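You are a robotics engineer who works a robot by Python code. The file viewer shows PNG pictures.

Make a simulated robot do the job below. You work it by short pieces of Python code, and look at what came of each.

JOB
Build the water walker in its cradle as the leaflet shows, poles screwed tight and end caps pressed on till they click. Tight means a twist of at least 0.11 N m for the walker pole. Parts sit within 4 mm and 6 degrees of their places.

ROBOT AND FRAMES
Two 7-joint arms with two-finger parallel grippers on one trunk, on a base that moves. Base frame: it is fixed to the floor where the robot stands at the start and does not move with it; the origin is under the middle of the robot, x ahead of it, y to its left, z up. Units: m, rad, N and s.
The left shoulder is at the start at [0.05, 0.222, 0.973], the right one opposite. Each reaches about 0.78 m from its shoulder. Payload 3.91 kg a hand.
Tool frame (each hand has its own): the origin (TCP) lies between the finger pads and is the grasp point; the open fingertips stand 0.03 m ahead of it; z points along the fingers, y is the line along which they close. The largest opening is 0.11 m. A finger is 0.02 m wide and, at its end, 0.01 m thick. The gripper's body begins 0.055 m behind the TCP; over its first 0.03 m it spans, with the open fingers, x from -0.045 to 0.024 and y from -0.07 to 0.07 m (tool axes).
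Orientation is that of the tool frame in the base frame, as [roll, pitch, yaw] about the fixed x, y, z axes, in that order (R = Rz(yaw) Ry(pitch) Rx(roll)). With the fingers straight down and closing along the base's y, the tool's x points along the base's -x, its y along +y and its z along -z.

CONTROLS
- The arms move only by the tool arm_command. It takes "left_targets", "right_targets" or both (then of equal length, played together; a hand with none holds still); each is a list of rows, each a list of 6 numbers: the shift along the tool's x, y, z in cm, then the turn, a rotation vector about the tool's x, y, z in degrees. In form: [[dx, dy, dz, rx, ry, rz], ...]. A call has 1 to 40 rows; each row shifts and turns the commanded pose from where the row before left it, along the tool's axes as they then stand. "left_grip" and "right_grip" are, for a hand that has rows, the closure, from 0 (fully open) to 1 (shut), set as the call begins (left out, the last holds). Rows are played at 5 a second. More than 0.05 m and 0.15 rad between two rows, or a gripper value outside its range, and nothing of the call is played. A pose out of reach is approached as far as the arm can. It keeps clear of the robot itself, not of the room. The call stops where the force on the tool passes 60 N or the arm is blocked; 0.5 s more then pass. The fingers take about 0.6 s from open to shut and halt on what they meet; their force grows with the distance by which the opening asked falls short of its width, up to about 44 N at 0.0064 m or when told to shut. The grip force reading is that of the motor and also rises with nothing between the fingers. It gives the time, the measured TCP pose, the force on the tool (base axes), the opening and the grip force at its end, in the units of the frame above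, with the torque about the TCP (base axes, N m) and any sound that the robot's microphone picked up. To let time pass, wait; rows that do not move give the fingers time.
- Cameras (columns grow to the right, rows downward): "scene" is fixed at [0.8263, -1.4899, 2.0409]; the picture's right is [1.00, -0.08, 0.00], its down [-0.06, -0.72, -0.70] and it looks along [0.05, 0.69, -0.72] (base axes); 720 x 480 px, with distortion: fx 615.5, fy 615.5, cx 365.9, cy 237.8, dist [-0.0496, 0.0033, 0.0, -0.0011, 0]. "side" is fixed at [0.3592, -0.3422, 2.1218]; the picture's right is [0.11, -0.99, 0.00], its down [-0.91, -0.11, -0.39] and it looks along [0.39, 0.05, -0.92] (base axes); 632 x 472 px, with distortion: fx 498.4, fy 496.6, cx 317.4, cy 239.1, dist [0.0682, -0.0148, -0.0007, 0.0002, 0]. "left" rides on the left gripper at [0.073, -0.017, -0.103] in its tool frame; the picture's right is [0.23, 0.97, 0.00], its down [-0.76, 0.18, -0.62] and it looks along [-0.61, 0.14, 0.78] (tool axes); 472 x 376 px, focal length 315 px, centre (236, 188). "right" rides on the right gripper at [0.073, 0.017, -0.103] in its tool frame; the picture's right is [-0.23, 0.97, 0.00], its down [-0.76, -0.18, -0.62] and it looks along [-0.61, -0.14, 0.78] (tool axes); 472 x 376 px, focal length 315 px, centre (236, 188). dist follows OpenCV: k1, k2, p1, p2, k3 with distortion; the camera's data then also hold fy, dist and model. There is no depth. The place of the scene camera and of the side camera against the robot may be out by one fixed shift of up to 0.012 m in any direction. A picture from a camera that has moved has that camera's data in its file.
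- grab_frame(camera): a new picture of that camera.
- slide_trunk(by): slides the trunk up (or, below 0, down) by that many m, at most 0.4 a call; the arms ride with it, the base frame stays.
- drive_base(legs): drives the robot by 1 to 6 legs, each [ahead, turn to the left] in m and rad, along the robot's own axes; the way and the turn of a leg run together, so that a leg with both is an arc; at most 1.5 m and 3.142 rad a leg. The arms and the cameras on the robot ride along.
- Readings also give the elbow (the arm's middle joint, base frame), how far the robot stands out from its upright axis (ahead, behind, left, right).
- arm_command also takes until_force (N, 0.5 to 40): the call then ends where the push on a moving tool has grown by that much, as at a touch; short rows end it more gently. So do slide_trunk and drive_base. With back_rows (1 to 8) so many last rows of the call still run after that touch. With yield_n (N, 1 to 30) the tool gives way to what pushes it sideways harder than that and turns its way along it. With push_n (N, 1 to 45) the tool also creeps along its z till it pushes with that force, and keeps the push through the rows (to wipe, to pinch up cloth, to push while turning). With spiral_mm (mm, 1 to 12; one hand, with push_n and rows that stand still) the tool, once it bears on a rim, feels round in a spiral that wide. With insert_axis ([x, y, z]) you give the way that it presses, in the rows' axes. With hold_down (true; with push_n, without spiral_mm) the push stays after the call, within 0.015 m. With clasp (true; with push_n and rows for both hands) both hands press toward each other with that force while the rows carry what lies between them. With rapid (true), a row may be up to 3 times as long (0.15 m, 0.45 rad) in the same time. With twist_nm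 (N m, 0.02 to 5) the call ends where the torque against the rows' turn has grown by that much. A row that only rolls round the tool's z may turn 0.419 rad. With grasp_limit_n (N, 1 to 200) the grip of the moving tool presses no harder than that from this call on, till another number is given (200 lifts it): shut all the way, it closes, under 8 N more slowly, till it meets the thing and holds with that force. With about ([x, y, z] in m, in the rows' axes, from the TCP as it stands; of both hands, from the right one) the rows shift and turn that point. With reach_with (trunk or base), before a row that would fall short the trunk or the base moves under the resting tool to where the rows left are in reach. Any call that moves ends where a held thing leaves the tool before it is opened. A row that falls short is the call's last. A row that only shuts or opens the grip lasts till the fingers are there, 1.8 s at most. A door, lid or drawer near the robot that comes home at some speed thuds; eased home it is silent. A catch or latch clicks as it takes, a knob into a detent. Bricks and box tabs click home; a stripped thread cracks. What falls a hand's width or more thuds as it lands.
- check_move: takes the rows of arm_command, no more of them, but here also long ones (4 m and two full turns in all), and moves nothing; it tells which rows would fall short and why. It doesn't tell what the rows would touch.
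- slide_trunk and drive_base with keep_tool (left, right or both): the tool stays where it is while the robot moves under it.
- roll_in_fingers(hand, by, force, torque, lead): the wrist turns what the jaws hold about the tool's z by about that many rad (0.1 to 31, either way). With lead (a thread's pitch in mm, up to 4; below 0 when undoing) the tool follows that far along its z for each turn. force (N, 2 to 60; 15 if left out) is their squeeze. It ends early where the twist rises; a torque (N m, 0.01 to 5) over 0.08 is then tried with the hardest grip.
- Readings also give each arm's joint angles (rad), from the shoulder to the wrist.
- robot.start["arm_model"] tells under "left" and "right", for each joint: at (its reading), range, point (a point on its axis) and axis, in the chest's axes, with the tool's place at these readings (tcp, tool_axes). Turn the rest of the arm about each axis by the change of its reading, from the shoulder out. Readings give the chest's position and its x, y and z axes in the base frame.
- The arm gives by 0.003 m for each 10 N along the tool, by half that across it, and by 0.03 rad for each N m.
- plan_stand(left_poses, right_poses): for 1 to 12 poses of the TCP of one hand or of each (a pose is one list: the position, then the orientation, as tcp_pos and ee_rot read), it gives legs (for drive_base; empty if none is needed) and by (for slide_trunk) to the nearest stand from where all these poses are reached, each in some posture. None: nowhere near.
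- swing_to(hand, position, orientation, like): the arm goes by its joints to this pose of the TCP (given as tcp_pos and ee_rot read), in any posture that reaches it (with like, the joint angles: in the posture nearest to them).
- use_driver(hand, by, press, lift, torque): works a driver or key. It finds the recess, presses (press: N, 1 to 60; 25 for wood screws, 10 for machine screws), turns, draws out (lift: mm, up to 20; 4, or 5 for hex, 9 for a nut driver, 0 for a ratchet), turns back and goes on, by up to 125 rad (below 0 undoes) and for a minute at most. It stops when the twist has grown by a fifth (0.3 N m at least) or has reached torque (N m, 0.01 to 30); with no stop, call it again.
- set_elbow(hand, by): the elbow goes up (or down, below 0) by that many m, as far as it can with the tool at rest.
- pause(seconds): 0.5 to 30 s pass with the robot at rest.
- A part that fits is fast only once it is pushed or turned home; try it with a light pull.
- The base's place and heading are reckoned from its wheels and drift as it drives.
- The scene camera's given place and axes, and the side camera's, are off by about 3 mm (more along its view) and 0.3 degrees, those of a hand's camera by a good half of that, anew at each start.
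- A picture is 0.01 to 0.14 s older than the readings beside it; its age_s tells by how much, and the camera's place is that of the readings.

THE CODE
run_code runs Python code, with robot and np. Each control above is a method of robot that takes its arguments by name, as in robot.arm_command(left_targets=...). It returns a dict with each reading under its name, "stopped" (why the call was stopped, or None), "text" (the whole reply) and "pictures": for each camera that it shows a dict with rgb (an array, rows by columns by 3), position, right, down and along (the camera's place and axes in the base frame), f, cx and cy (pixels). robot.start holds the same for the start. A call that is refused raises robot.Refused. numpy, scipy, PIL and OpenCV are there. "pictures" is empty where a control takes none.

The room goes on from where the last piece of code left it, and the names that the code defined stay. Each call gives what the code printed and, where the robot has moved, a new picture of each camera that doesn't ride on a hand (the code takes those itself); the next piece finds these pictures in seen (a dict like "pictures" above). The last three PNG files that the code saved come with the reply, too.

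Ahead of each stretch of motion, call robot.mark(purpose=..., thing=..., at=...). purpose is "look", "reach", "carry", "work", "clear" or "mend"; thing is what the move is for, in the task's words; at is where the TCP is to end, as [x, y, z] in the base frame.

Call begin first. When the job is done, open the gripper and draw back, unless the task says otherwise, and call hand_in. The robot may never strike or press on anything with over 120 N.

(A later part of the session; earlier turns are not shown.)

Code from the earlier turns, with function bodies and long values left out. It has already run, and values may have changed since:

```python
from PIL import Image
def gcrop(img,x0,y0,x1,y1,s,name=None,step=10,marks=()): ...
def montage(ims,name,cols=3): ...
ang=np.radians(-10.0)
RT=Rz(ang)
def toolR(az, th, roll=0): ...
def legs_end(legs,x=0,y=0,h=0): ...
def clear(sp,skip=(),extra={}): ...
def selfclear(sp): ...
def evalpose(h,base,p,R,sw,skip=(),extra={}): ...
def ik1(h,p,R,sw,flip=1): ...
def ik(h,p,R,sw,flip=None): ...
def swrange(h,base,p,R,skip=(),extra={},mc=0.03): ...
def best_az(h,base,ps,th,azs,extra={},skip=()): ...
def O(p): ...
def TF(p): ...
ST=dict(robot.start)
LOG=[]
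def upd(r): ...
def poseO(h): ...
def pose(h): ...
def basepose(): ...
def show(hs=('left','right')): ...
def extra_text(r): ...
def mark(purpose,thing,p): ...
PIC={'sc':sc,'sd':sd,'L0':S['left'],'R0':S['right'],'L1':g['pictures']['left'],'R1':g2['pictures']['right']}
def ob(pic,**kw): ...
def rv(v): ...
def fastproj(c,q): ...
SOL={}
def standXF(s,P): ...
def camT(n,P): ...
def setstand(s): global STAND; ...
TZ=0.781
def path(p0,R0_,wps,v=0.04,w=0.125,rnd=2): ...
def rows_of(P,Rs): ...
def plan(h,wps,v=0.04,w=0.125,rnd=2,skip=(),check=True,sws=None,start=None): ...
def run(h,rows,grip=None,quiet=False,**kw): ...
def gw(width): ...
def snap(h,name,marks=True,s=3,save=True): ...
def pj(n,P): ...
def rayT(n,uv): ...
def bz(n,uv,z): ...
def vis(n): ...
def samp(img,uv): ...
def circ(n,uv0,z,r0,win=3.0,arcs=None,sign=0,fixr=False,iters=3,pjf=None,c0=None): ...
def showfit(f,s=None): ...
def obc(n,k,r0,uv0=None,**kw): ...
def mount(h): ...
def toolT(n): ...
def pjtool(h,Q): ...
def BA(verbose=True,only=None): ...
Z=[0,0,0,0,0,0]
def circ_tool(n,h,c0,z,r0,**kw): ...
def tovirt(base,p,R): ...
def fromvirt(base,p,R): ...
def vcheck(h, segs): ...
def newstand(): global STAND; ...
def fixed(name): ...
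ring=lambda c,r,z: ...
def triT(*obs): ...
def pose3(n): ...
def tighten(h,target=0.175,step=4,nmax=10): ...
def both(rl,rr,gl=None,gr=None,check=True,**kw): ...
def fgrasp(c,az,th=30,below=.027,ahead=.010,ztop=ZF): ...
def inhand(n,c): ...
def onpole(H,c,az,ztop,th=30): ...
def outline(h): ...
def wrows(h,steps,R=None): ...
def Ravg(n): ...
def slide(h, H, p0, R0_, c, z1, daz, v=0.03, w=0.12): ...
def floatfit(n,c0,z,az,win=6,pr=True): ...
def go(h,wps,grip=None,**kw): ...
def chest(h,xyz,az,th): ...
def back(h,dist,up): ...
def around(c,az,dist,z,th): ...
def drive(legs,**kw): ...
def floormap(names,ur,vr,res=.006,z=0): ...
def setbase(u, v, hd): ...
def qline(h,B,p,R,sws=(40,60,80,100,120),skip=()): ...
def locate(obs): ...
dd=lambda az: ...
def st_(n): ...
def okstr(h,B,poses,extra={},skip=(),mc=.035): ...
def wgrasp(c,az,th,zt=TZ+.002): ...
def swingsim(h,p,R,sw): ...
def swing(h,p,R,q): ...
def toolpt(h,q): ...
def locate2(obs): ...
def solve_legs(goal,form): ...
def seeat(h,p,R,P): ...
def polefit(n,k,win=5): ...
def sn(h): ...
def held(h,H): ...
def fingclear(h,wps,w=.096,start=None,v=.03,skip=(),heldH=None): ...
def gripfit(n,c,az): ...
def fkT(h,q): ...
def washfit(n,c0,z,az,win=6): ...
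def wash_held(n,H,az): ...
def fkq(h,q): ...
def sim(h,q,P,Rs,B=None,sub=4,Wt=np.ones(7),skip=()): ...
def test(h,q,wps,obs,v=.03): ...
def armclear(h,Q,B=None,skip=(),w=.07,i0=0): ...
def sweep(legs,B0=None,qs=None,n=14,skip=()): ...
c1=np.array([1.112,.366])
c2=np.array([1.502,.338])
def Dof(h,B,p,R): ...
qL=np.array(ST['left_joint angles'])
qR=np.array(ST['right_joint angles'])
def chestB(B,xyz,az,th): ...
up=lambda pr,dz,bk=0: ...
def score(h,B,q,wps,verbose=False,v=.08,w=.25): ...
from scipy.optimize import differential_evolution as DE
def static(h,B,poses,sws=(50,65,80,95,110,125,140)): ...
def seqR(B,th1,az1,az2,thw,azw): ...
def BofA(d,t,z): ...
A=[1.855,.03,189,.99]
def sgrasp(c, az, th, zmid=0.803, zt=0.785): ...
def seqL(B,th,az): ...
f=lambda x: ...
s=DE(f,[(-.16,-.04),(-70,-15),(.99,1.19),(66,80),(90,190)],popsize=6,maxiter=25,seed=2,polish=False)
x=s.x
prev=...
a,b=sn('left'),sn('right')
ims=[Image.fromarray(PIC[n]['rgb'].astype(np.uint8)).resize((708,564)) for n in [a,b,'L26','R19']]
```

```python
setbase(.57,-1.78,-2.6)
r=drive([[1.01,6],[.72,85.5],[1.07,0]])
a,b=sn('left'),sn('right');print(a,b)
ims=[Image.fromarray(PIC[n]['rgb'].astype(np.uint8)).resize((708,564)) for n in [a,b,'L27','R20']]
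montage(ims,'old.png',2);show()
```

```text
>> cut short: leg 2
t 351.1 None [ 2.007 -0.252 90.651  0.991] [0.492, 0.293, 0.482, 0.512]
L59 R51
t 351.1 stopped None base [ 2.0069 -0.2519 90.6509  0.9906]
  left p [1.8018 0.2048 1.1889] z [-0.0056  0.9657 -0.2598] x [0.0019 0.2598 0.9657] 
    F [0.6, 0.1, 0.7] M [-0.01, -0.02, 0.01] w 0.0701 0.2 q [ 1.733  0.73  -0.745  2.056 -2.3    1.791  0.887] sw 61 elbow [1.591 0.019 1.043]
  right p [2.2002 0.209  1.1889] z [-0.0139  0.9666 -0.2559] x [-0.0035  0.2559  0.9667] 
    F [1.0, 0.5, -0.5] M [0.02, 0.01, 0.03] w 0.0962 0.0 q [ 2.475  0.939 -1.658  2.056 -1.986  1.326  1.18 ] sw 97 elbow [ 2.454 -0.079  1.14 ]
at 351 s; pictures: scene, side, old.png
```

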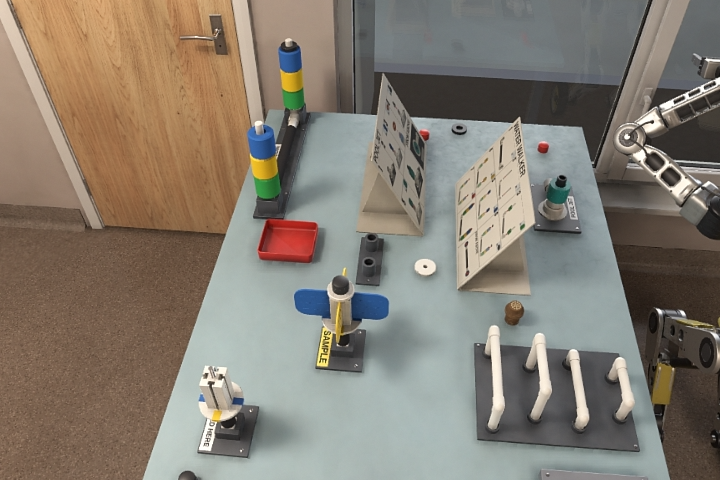

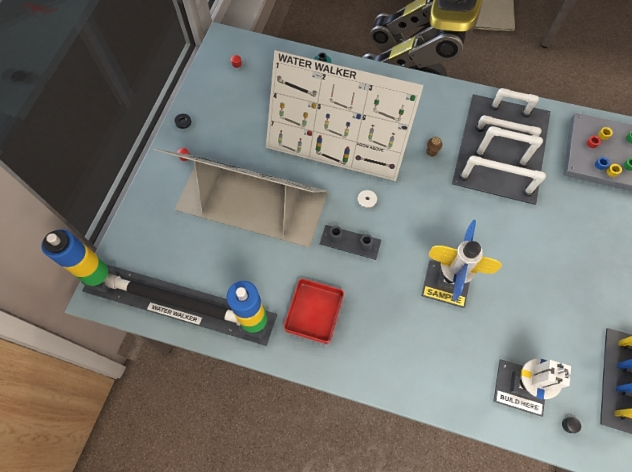

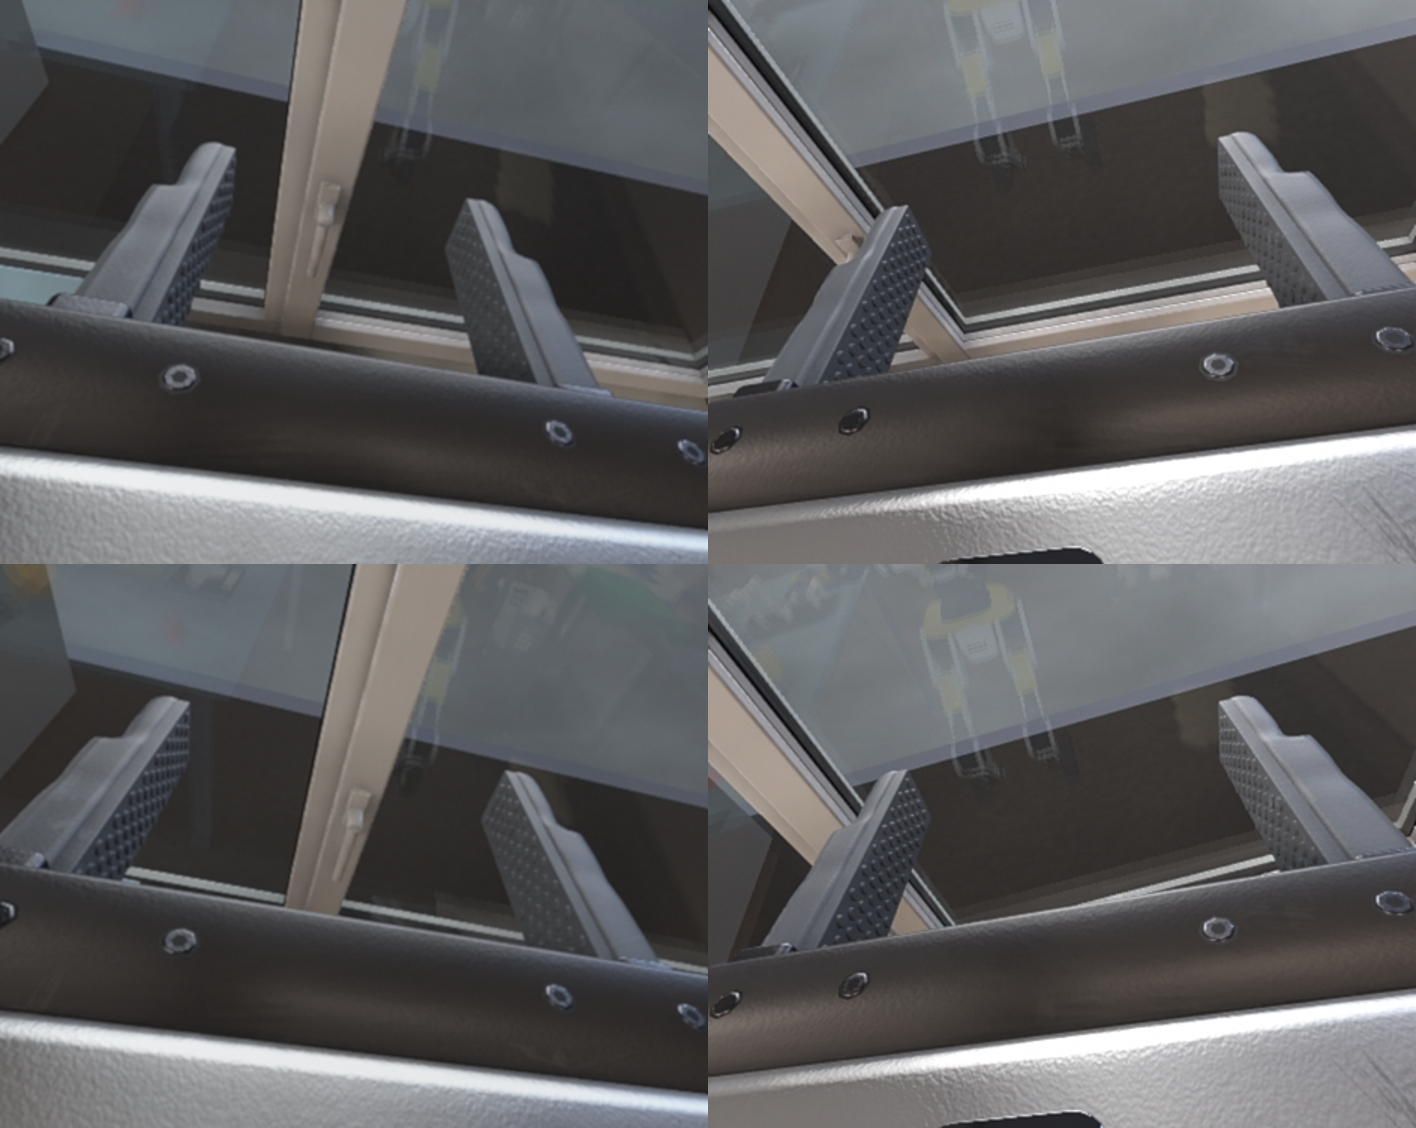

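```python
print([n for n in PIC if n[0] not in 'LR'])
print('elbow',bz('scene',[630,139],1.043),TF(ST['left_elbow']))
def onv(n,uv,v):
    o,d=rayT(n,uv);return o+d[0]*(v-o[1])/d[0][1]
print('L27 cam',camT('L27',SOL)[0])
H27=onv('L27',[354/1.5,(820-564)/1.5],.65);H59=onv('L59',[326/1.5,213/1.5],.65);print(H27,H59)
for n,uv in(('L27',[75/1.5,(690-564)/1.5]),('L59',[49/1.5,82/1.5])):
    o,d=rayT(n,uv);print(n,o,np.degrees(np.arctan2(d[0][1],d[0][0])),bz(n,uv,0))
print(bz('R20',[(950-708)/1.5,(922-564)/1.5],.55),bz('R51',[(962-708)/1.5,322/1.5],.55))
# direction of the far floor line (parallel to the window)
for n,u1,u2 in(('R51',[(860-708)/1.5,167/1.5],[(1410-708)/1.5,38/1.5]),('R20',[(930-708)/1.5,(783-564)/1.5],[(1410-708)/1.5,(640-564)/1.5]),('L59',[40/1.5,47/1.5],[700/1.5,193/1.5])):
    d=bz(n,u2,0)-bz(n,u1,0);print(n,np.degrees(np.arctan2(d[1],d[0])))
```

```text
['sc', 'sd', 'sc2']
Traceback (most recent call last):
  File "code120", line 3, in <module>
    print('elbow',bz('scene',[630,139],1.043),TF(ST['left_elbow']))
                  ~~^^^^^^^^^^^^^^^^^^^^^^^^^
  File "code14", line 57, in bz
    o,d=rayT(n,uv);return (o+d*((z-o[2])/d[:,2])[:,None]).squeeze()
        ~~~~^^^^^^
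  File "code14", line 54, in rayT
    c=PIC[n];pos,Rm=camT(n,SOL);p=cv2.undistortPoints(np.array(uv,float).reshape(-1,1,2),K_of(c),D_of(c))[:,0]
      ~~~^^^
KeyError: 'scene'
at 351 s; pictures: none, as the robot has not moved
```

```python
print('elbow',bz('sc',[630,139],1.043),TF(ST['left_elbow']))
def onv(n,uv,v):
    o,d=rayT(n,uv);return o+d[0]*(v-o[1])/d[0][1]
print('L27 cam',camT('L27',SOL)[0])
H27=onv('L27',[354/1.5,(820-564)/1.5],.65);H59=onv('L59',[326/1.5,213/1.5],.65);print(H27,H59)
print(bz('R20',[(950-708)/1.5,(922-564)/1.5],.55),bz('R51',[(962-708)/1.5,322/1.5],.55))
for n,u1,u2 in(('R51',[(860-708)/1.5,167/1.5],[(1410-708)/1.5,38/1.5]),('R20',[(930-708)/1.5,(783-564)/1.5],[(1410-708)/1.5,(640-564)/1.5]),('L59',[40/1.5,47/1.5],[700/1.5,193/1.5])):
    d=bz(n,u2,0)-bz(n,u1,0);print(n,np.degrees(np.arctan2(d[1],d[0])))
print('table edge v',bz('L59',[[2,266/1.5],[80/1.5,274/1.5]],.781))
sc=fixed('scene');gcrop(sc,580,40,720,250,4,'sc.png',marks=[pj('sc',TF(ST['left_elbow'])),pj('sc',pose('left')[0]+pose('left')[1]@[0,-.04,.03])])
```

```text
elbow [1.6569 0.0589 1.043 ] [1.5908 0.0187 1.0428]
L27 cam [1.8254 0.1657 1.277 ]
[1.9136 0.65   0.7937] [1.8245 0.65   0.751 ]
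[1.9434 0.7178 0.55  ] [1.8771 0.6293 0.55  ]
R51 0.742339705219375
R20 0.15057562427469046
L59 1.2969516010045135
table edge v [[1.4658 0.4349 0.781 ]
 [1.5466 0.4422 0.781 ]]
at 351 s; pictures: sc.png
```

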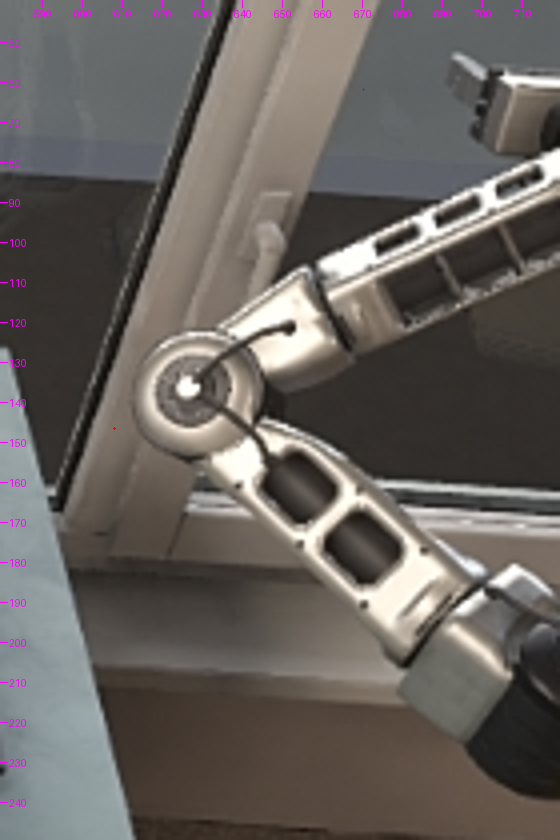

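```python
setbase(2.068,-.217,89.7)
L=solve_legs(np.array([1.858,.015]),lambda x,b:[[x[0],0],[x[1],189-b[2]]]);print(L);sweep(L)
r=drive(L)
a,b=sn('left'),sn('right');print(a,b)
for n in(a,b): gcrop(PIC[n]['rgb'],0,0,472,280,3,n+'.png',step=20,marks=list(vis(n).values()));print(n,vis(n))
```

```text
[[np.float64(0.051459463176553366), 0], [np.float64(0.31512793334808353), np.float64(99.29999999999998)]]
[np.float64(0.051459463176553366), 0] -> [ 2.068 -0.166 89.7  ] (0.111, 'jet', 'left', 'arm', np.float64(0.0))
[np.float64(0.31512793334808353), np.float64(99.29999999999998)] -> [  1.858   0.015 189.   ] (0.065, 'jet', 'left', 'arm', np.float64(0.23))
  >> cut short: leg 2
t 356.4 None [   1.858    0.006 -168.262    0.99 ] [0.491, 0.293, 0.482, 0.512]
L60 R52
L60 {'sockR': array([364.8,  75.1]), 'pole1': array([354.2,  44.9]), 'pole2': array([303.6,  26.5]), 'blue1': array([400.2, 116.5]), 'blue2': array([171. ,  18.1]), 'green1': array([222.9,  41.3]), 'green2': array([115.6,  24.8]), 'white': array([259.6, 190.5]), 'WWtopR': array([214.3, 207.5]), 'WWbotR': array([215.1, 215. ]), 'PJbaseR': array([322.2, 146.6]), 'sampNL': array([197.5,  87.2]), 'sampFL': array([182. , 113.8])}
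R52 {'sockL': array([442.2,  14.8]), 'sockR': array([250.7,  41. ]), 'pole1': array([129.7,  43. ]), 'pole2': array([84.1, 50. ]), 'blue1': array([286.8,  68.1]), 'blue2': array([68.6, 77.8]), 'green1': array([110.2,  76.8]), 'green2': array([ 23.1, 106.6]), 'yel1': array([459.5, 253.4]), 'wash1': array([418.9,  88.1]), 'white': array([142.4, 203.7]), 'WWbotR': array([100.6, 241.4]), 'PJbaseR': array([214.3, 134.1]), 'cap1': array([462.7, 190.5]), 'cNL': array([453.2,  16.8]), 'sampNL': array([ 99.8, 127.1]), 'sampFL': array([ 83.4, 157.8])}
at 356 s; pictures: scene, side, L60.png, R52.png
```

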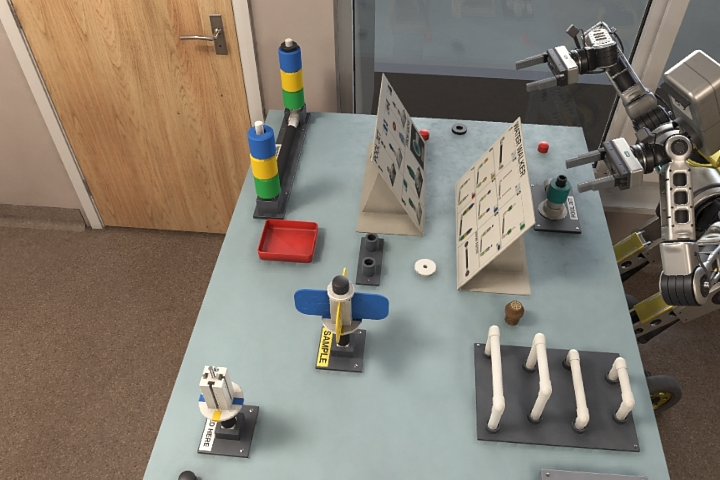

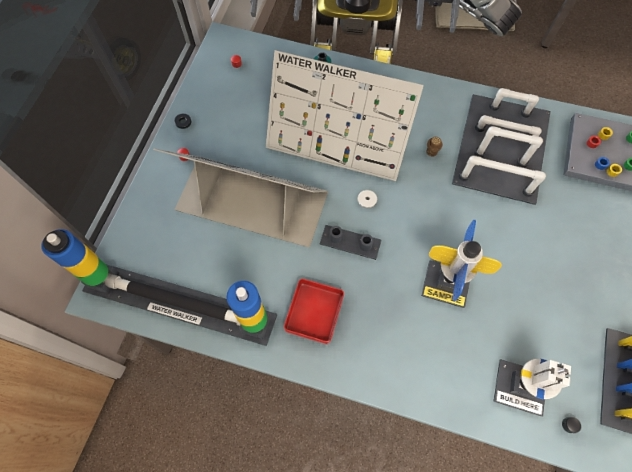

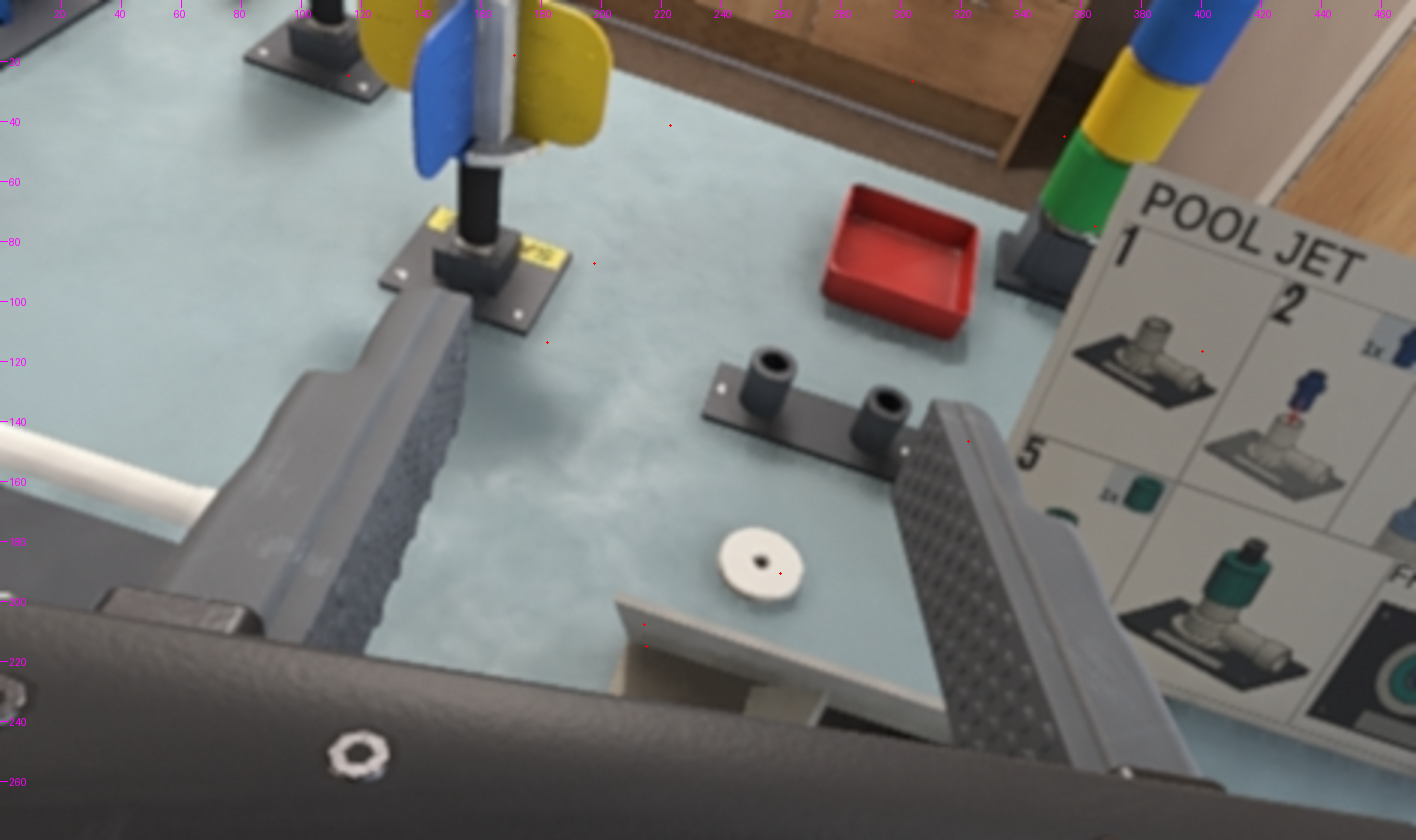

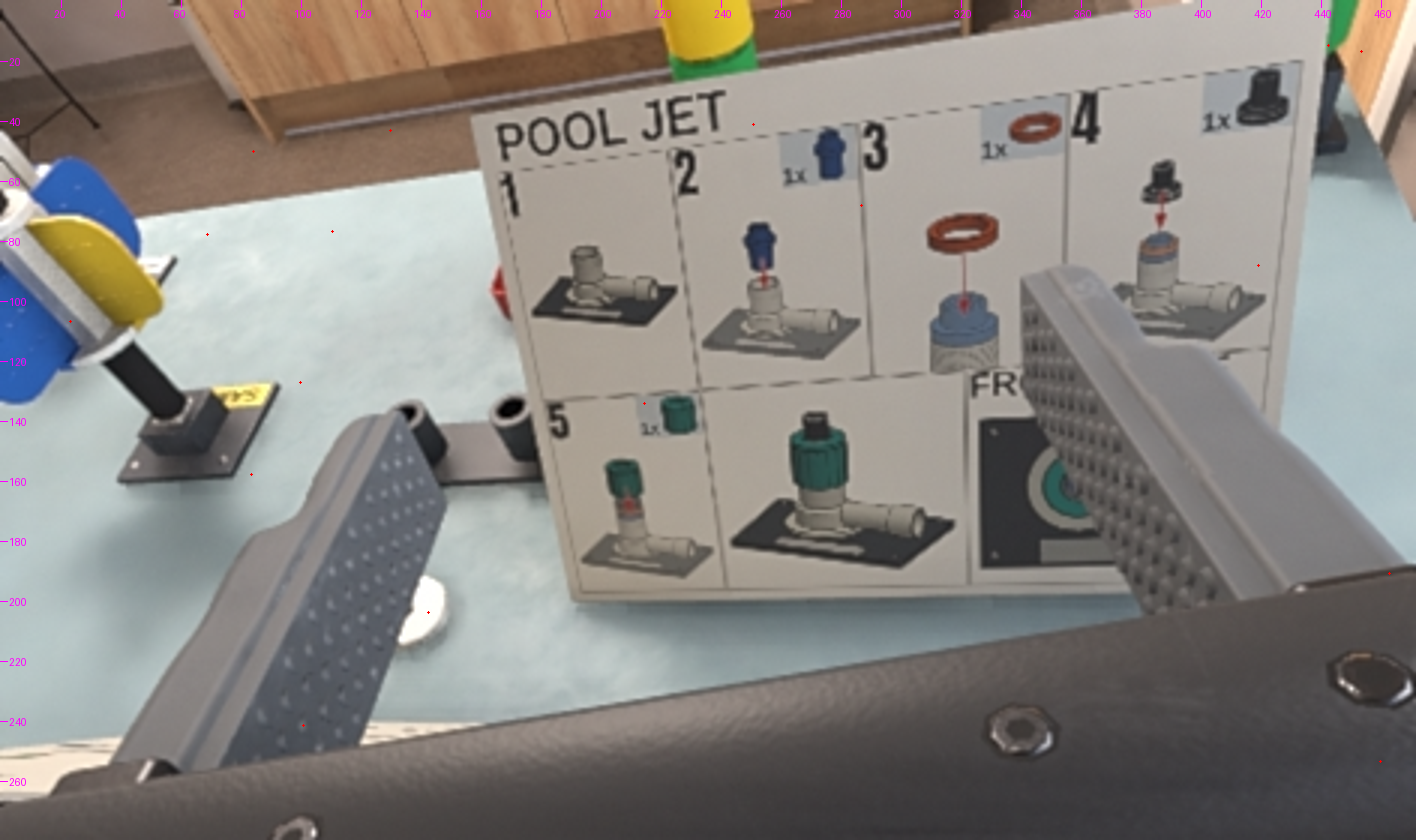

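```python
locate2([('L60','sampNL',[190.2,84.2]),('L60','sampFL',[174.8,110.2]),('L60','white',[253.3,186.8]),('R52','sampNL',[92.5,127.5]),('R52','sampFL',[77.2,158.2])])
B=basepose();qR=np.array(ST['right_joint angles'])
for args in [(44,186,255,60,196),(48,186,250,60,196),(50,186,240,60,196)]:
    print(args,score('right',B,qR,seqR(B,*args)[:-1],True))
g1=wgrasp(c1,186,46)
pre=up(g1,.055,.05)
print('see cap',seeat('right',*pre,[*c1,.79]),'corner',seeat('right',*pre,[1.122,.322,.781]))
wps=[(np.array([1.30,.31,1.06]),toolR(187,32)),pre]
rows=plan('right',wps);P,Rs=path(*pose('right'),wps);Q,e=sim('right',qR,P,Rs);print(Q[-1].round(2),armclear('right',Q,w=.096))
```

```text
resid [-0.4  0.2 -0.3  0.9 -0.2 -0.5  1.   0.1  0.3 -0.1] base [   1.8677    0.0058 -169.4871    0.9898]
    5 [ 2.04  1.31 -1.98  1.52 -1.71  0.86  0.35] sw 92
    7 [ 1.66  0.93 -1.96  0.93 -1.39  0.55  0.08] sw 108
    8 [ 1.87  1.06 -2.01  1.16 -1.52  0.67  0.21] sw 103
    13 [ 2.03  2.01 -1.8   1.96 -0.95  1.47 -1.12] sw 75
    14 [ 2.01  2.03 -1.92  1.95 -0.99  1.38 -1.21] sw 79
    15 [ 2.04  1.99 -1.75  1.95 -0.93  1.51 -1.07] sw 73
    20 [ 1.91  1.29 -1.83  1.26 -1.43  1.15 -0.14] sw 90
    21 [ 1.75  1.23 -1.88  1.19 -1.37  0.95 -0.18] sw 98
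    23 [ 2.09  1.32 -1.76  1.29 -1.47  1.39 -0.13] sw 79
   err 0.0028 mg [0.56 0.53 0.55 0.43 0.88 0.5  1.79] (0.063, 'winh', 14) (0.009, 'PJ0', 7) 0.108
(44, 186, 255, 60, 196) 1.0555445071825236
    5 [ 2.03  1.27 -1.96  1.45 -1.65  0.93  0.31] sw 93
    7 [ 1.65  0.88 -1.93  0.84 -1.34  0.66  0.01] sw 106
    8 [ 1.86  1.02 -1.98  1.08 -1.46  0.77  0.15] sw 102
    13 [ 2.06  2.03 -1.78  2.03 -1.05  1.46 -0.97] sw 73
    14 [ 2.04  2.06 -1.9   2.03 -1.09  1.37 -1.06] sw 77
    15 [ 2.07  2.01 -1.73  2.02 -1.02  1.51 -0.93] sw 70
    19 [ 1.93  1.29 -1.85  1.26 -1.42  1.14 -0.14] sw 90
    20 [ 1.77  1.23 -1.9   1.19 -1.36  0.95 -0.18] sw 99
    22 [ 2.11  1.32 -1.79  1.29 -1.46  1.38 -0.13] sw 80
   err 0.0032 mg [0.56 0.5  0.58 0.44 0.89 0.5  1.92] (0.063, 'winh', 14) (0.009, 'PJ0', 7) 0.109
(48, 186, 250, 60, 196) 0.9396397462619075
    5 [ 2.03  1.24 -1.96  1.42 -1.62  0.97  0.28] sw 93
    7 [ 1.65  0.86 -1.91  0.79 -1.32  0.71 -0.03] sw 106
    8 [ 1.85  0.99 -1.97  1.04 -1.43  0.81  0.12] sw 102
    13 [ 2.1   2.09 -1.77  2.13 -1.16  1.43 -0.76] sw 70
    14 [ 2.07  2.13 -1.89  2.13 -1.22  1.33 -0.84] sw 74
    15 [ 2.11  2.06 -1.71  2.12 -1.13  1.47 -0.72] sw 68
    19 [ 1.96  1.29 -1.89  1.26 -1.41  1.14 -0.15] sw 91
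    20 [ 1.79  1.22 -1.93  1.19 -1.35  0.94 -0.19] sw 100
    22 [ 2.14  1.32 -1.82  1.29 -1.45  1.38 -0.13] sw 81
   err 0.0035 mg [0.56 0.44 0.59 0.38 0.9  0.54 1.93] (0.063, 'winh', 15) (0.009, 'PJ0', 7) 0.109
(50, 186, 240, 60, 196) 0.8342995276919055
see cap [237.6212  87.6053] corner [179.6373 113.6025]
  sw 72 arm 0.108 table @15 | grip 0.081 WW5 @5 | self 0.059 mg 0.35 @0 Dmax 0.499 qend [ 1.22  1.09 -0.98  1.25 -1.94  1.02  0.18] unreach []
  sw 97 arm 0.140 win @8 | grip 0.081 WW5 @5 | self 0.059 mg 0.40 @11 Dmax 0.499 qend [ 1.79  1.13 -1.85  1.25 -1.63  0.77  0.25] unreach []
  sw 122 arm 0.174 table @15 | grip 0.081 WW5 @5 | self 0.059 mg 0.21 @15 Dmax 0.499 qend [-0.94  2.16  0.57  1.25 -1.23  0.51  0.19] unreach []
  n 15 check: every row is in reach
[ 1.87  1.12 -1.98  1.25 -1.58  0.73  0.25] ((0.133, 'win', 7), (0.045, 'PJ0', 14), 0.067)
at 356 s; pictures: scene, side
```

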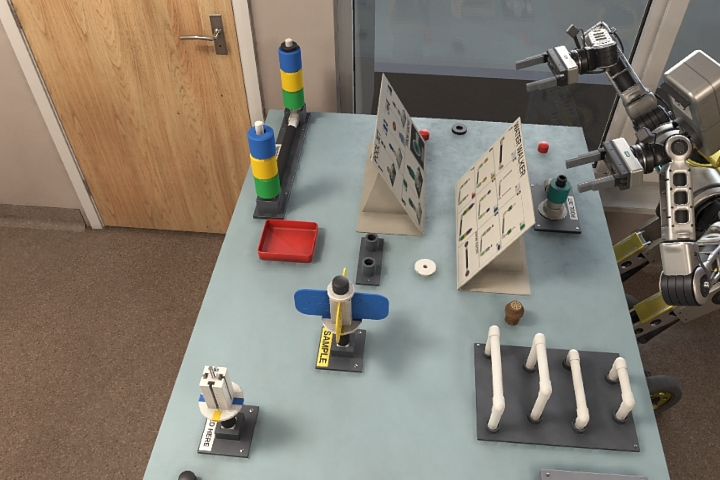

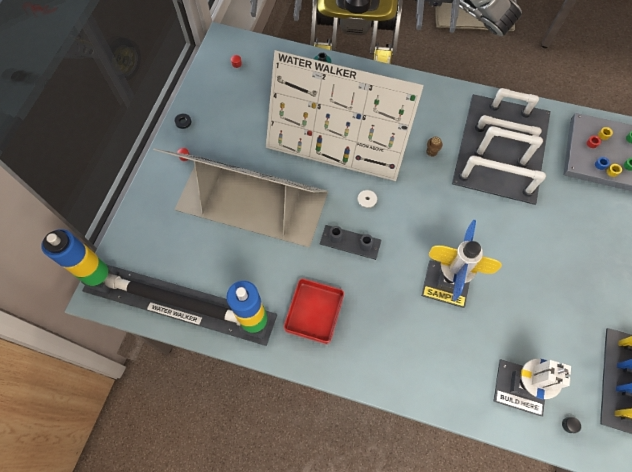

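```python
mark('reach','end cap',g1[0])
r=go('right',wps,grip=gw(.05),check=False)
n=sn('right');print(n)
gcrop(PIC[n]['rgb'],130,20,340,170,6,'a.png',marks=[pj(n,[*c1,.802]),pj(n,[*c1,.781]),pj(n,[1.122,.322,.781])])
gcrop(PIC[n]['rgb'],0,0,472,280,2,'b.png',step=20)
```

```text
>> right joints allow a turn about the tool's z of: [2.618, -3.142]
t 359.9 stopped None base [   1.8676    0.0059 -169.47      0.9903]
  right p [1.1768 0.3729 0.8666] z [-0.6929 -0.0741 -0.7172] x [-0.7133 -0.0746  0.6969] 
    F [0.9, 0.2, 0.8] M [-0.02, 0.03, -0.02] w 0.0512 0.1 q [ 1.845  1.126 -1.943  1.244 -1.595  0.735  0.253] sw 100 elbow [1.592 0.446 1.024]
R53
at 360 s; pictures: scene, side, a.png, b.png
```

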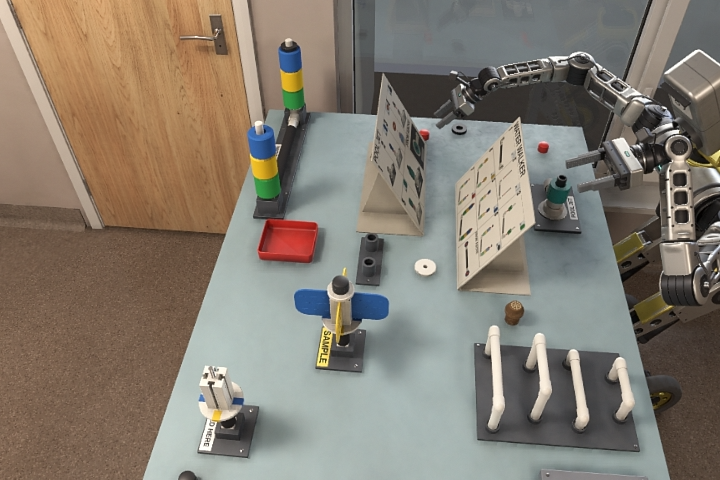

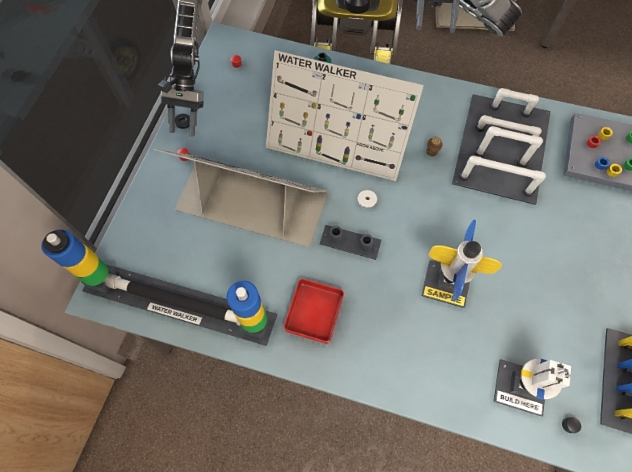

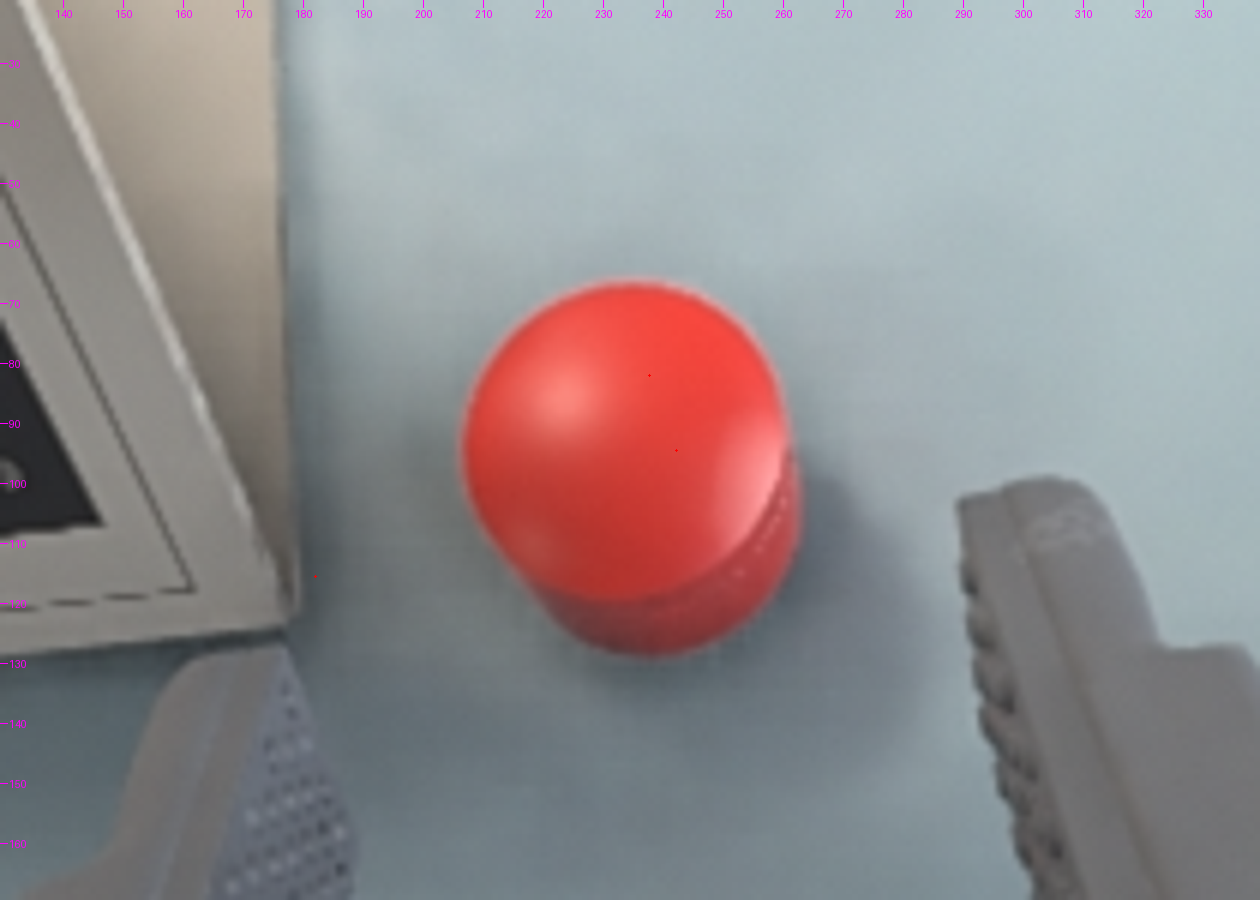

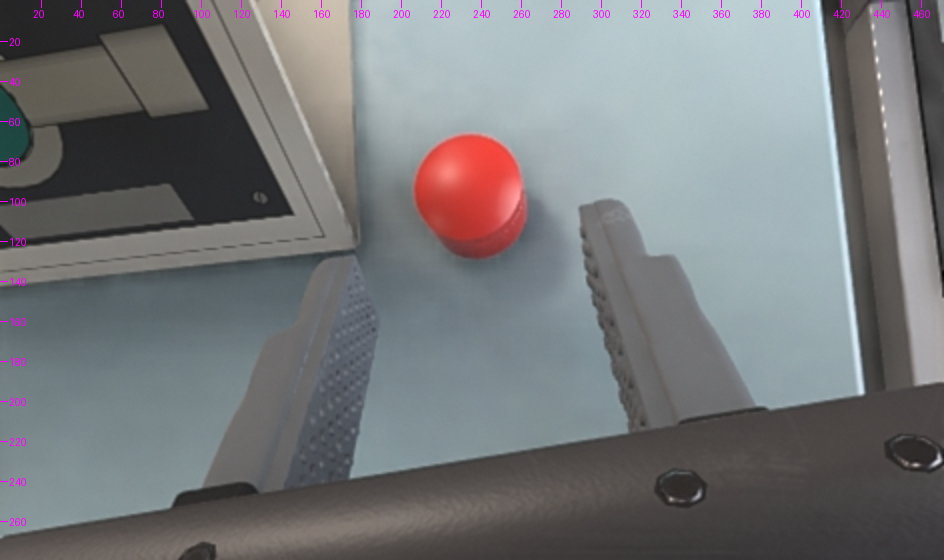

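```python
def redmask(n):
    a=PIC[n]['rgb'];return (a[...,0]-(a[...,1]+a[...,2])/2)/(a.sum(-1)/3+20)
def outline(n,uv,rmax=70,th=.25):
    m=redmask(n);from scipy.ndimage import map_coordinates as mc
    E=[]
    for a in np.radians(np.arange(0,360,4.)):
        s=np.arange(0,rmax,.1);X=uv[0]+s*np.cos(a);Y=uv[1]+s*np.sin(a);v=mc(m,[Y,X],order=1);j=np.argmax(v<th)
        if j>0:E.append([X[j],Y[j]])
    return np.array(E)
n='R53'
fb=circ(n,[238,104],TZ,.016,arcs=[(-60,90)],win=3);print(fb['c'],fb['r'],fb['rms'])
for z in(.798,.801,.804):
    ft=circ(n,[233.5,93],z,.016,win=2.5,arcs=[(110,290),(-30,40)]);print(z,ft['c'],ft['r'],ft['rms'])
print('corner',bz(n,[179,122],.781),camT(n,SOL)[0],pose3(n))
ims=[]
for m in ['R21','R22','L28','L29','R23','R24','L30','L31']:
    for c in (c1,c2):
        pos,Rm=camT(m,SOL)
        if ((np.r_[c,.79]-pos)@Rm.T)[2]<.05: continue
        uv=pj(m,[*c,.79])
        if 10<uv[0]<462 and 10<uv[1]<250:
            x,y=uv.astype(int);ims.append(gcrop(PIC[m]['rgb'],x-25,y-25,x+25,y+25,8,marks=[pj(m,[*c,z]) for z in(.781,.802,.807)]));print(m,c,uv)
sc=fixed('scene');x,y=pj('sc',[*c2,.79]).astype(int);ims.append(gcrop(sc,x-12,y-12,x+13,y+13,16))
montage(ims,'a.png',3)
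```

```text
[1.1189 0.363  0.781 ] 0.016995833167889295 0.11280284565137139
0.798 [1.117 0.362 0.798] 0.017296758781857925 0.06528141038779578
0.801 [1.1182 0.3625 0.801 ] 0.01702713858913294 0.07605277237165098
0.804 [1.1195 0.3629 0.804 ] 0.016753961703770182 0.07995590517202089
corner [1.1265 0.3195 0.781 ] [1.1964 0.3899 0.9913] [[1.1768 0.3729 0.8666]
 [1.1774 0.373  0.8668]
 [1.1767 0.3713 0.866 ]]
R21 [1.112 0.366] [322.1284 164.8312]
L28 [1.112 0.366] [437.6148 225.6847]
at 360 s; pictures: a.png
```

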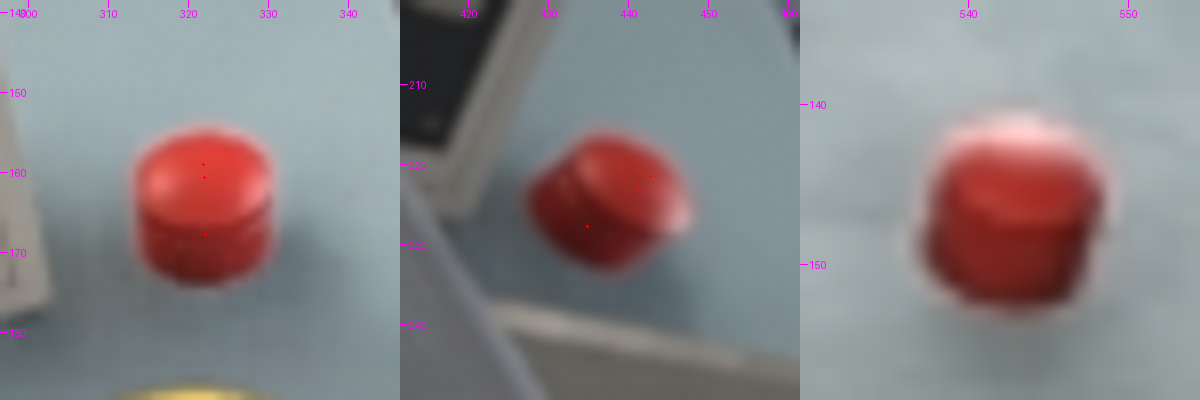

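```python
c1m=np.array([1.1187,.3628]);AZ1,TH1=194,46
g1=wgrasp(c1m+.003*dd(AZ1)[:2]+[0,.0005],AZ1,TH1,.7835)
mark('reach','end cap',g1[0])
s0=toolT('R53');mid=(g1[0]-g1[1][:,2]*.022+[0,0,.008],g1[1])
rows=plan('right',[mid],v=.02,start=s0,check=False);print(len(rows))
r=run('right',rows,grip=gw(.044))
n=sn('right');ft=circ(n,None,.8025,.017,c0=c1m,win=5,arcs=[(110,290)]);print(n,ft['c'],ft['r'],ft['rms'],toolT(n)[0],mid[0])
gcrop(PIC[n]['rgb'],100,20,380,240,4,'a.png',marks=ft['E'])
```

```text
5
  >> right joints allow a turn about the tool's z of: [3.316, -2.793]
t 361.2 stopped None base [   1.8675    0.0059 -169.4757    0.9903]
  right p [1.1472 0.3719 0.838 ] z [-0.6748 -0.1711 -0.7179] x [-0.6973 -0.1708  0.6961] 
    F [-1.0, 0.2, 0.5] M [-0.01, 0.02, 0.03] w 0.0453 0.0 q [ 1.672  1.011 -1.829  0.969 -1.295  0.698 -0.183] sw 100 elbow [1.562 0.423 1.002]
R54 [1.1195 0.3627 0.8025] 0.016885946813938235 0.05792899142188196 [1.1474 0.3706 0.8368] [1.1468 0.3703 0.8359]
at 361 s; pictures: scene, side, a.png
```

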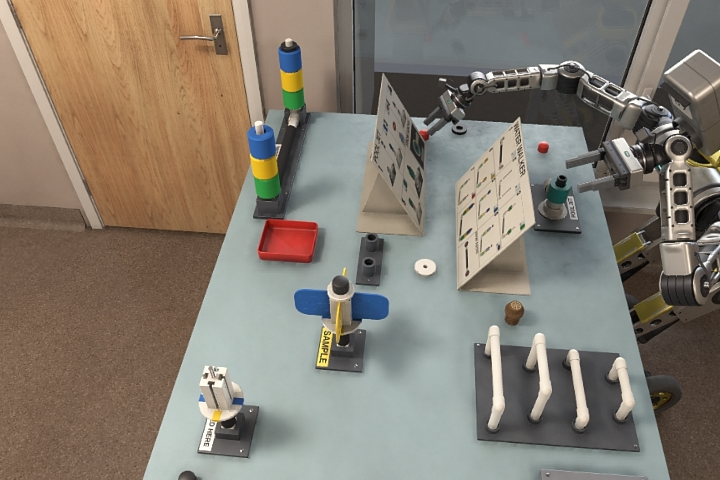

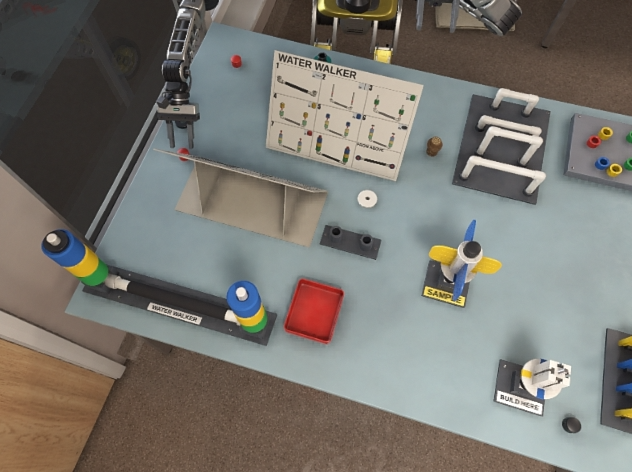

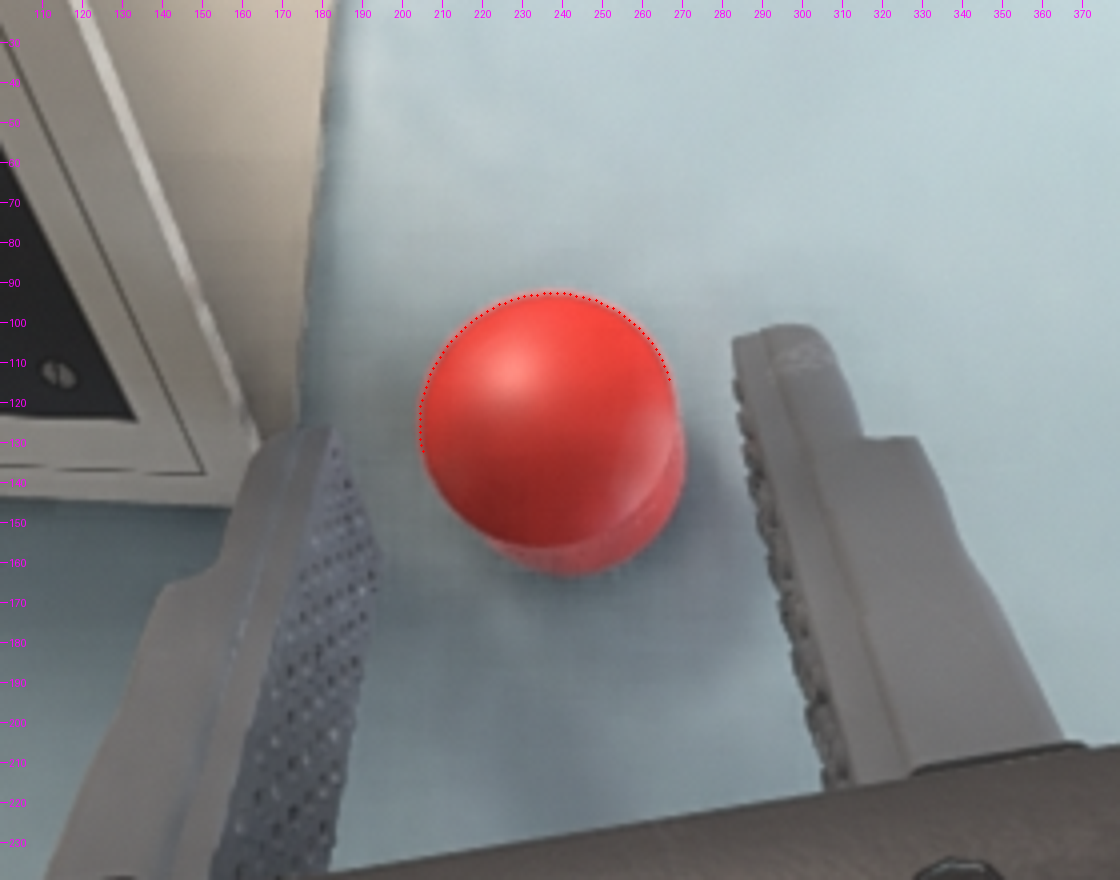

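```python
g1=wgrasp(np.array([1.1193,.3627])+.003*dd(AZ1)[:2],AZ1,TH1,.7832)
rows=plan('right',[g1],v=.012,rnd=1,start=toolT('R54'),check=False)
r=run('right',rows,until_force=4)
if not r['stopped']:
    r=run('right',[Z],grip=1,grasp_limit_n=15)
n=sn('right');ft=circ(n,None,.8025,.017,c0=c1m,win=5,arcs=[(125,265)]);print(n,ft['c'],ft['r'],ft['rms'],toolT(n)[0],g1[0])
gcrop(PIC[n]['rgb'],100,40,380,260,4,'a.png',marks=ft['E'])
```

```text
>> right joints allow a turn about the tool's z of: [3.491, -2.793]
t 363.0 stopped None base [   1.8675    0.0059 -169.4757    0.9903]
  right p [1.1335 0.3679 0.811 ] z [-0.6737 -0.1667 -0.72  ] x [-0.6978 -0.1776  0.694 ] 
    F [-0.5, 0.3, 0.0] M [0.0, 0.02, 0.02] w 0.0453 0.0 q [ 1.588  0.935 -1.799  0.852 -1.246  0.663 -0.257] sw 101 elbow [1.544 0.404 0.99 ]
  >> right joints allow a turn about the tool's z of: [3.491, -2.793]
t 364.3 stopped None base [   1.8675    0.0059 -169.47      0.9903]
  right p [1.1335 0.3679 0.8112] z [-0.6737 -0.1667 -0.72  ] x [-0.6978 -0.1776  0.694 ] 
    F [-0.6, 0.1, 0.6] M [0.0, -0.01, 0.0] w 0.0331 12.8 q [ 1.588  0.935 -1.799  0.852 -1.246  0.661 -0.257] sw 101 elbow [1.544 0.404 0.99 ]
R55 [1.1189 0.3638 0.8025] 0.017117042980560562 0.05177774564266944 [1.1327 0.3674 0.8122] [1.1325 0.366  0.8117]
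at 364 s; pictures: scene, side, a.png
```

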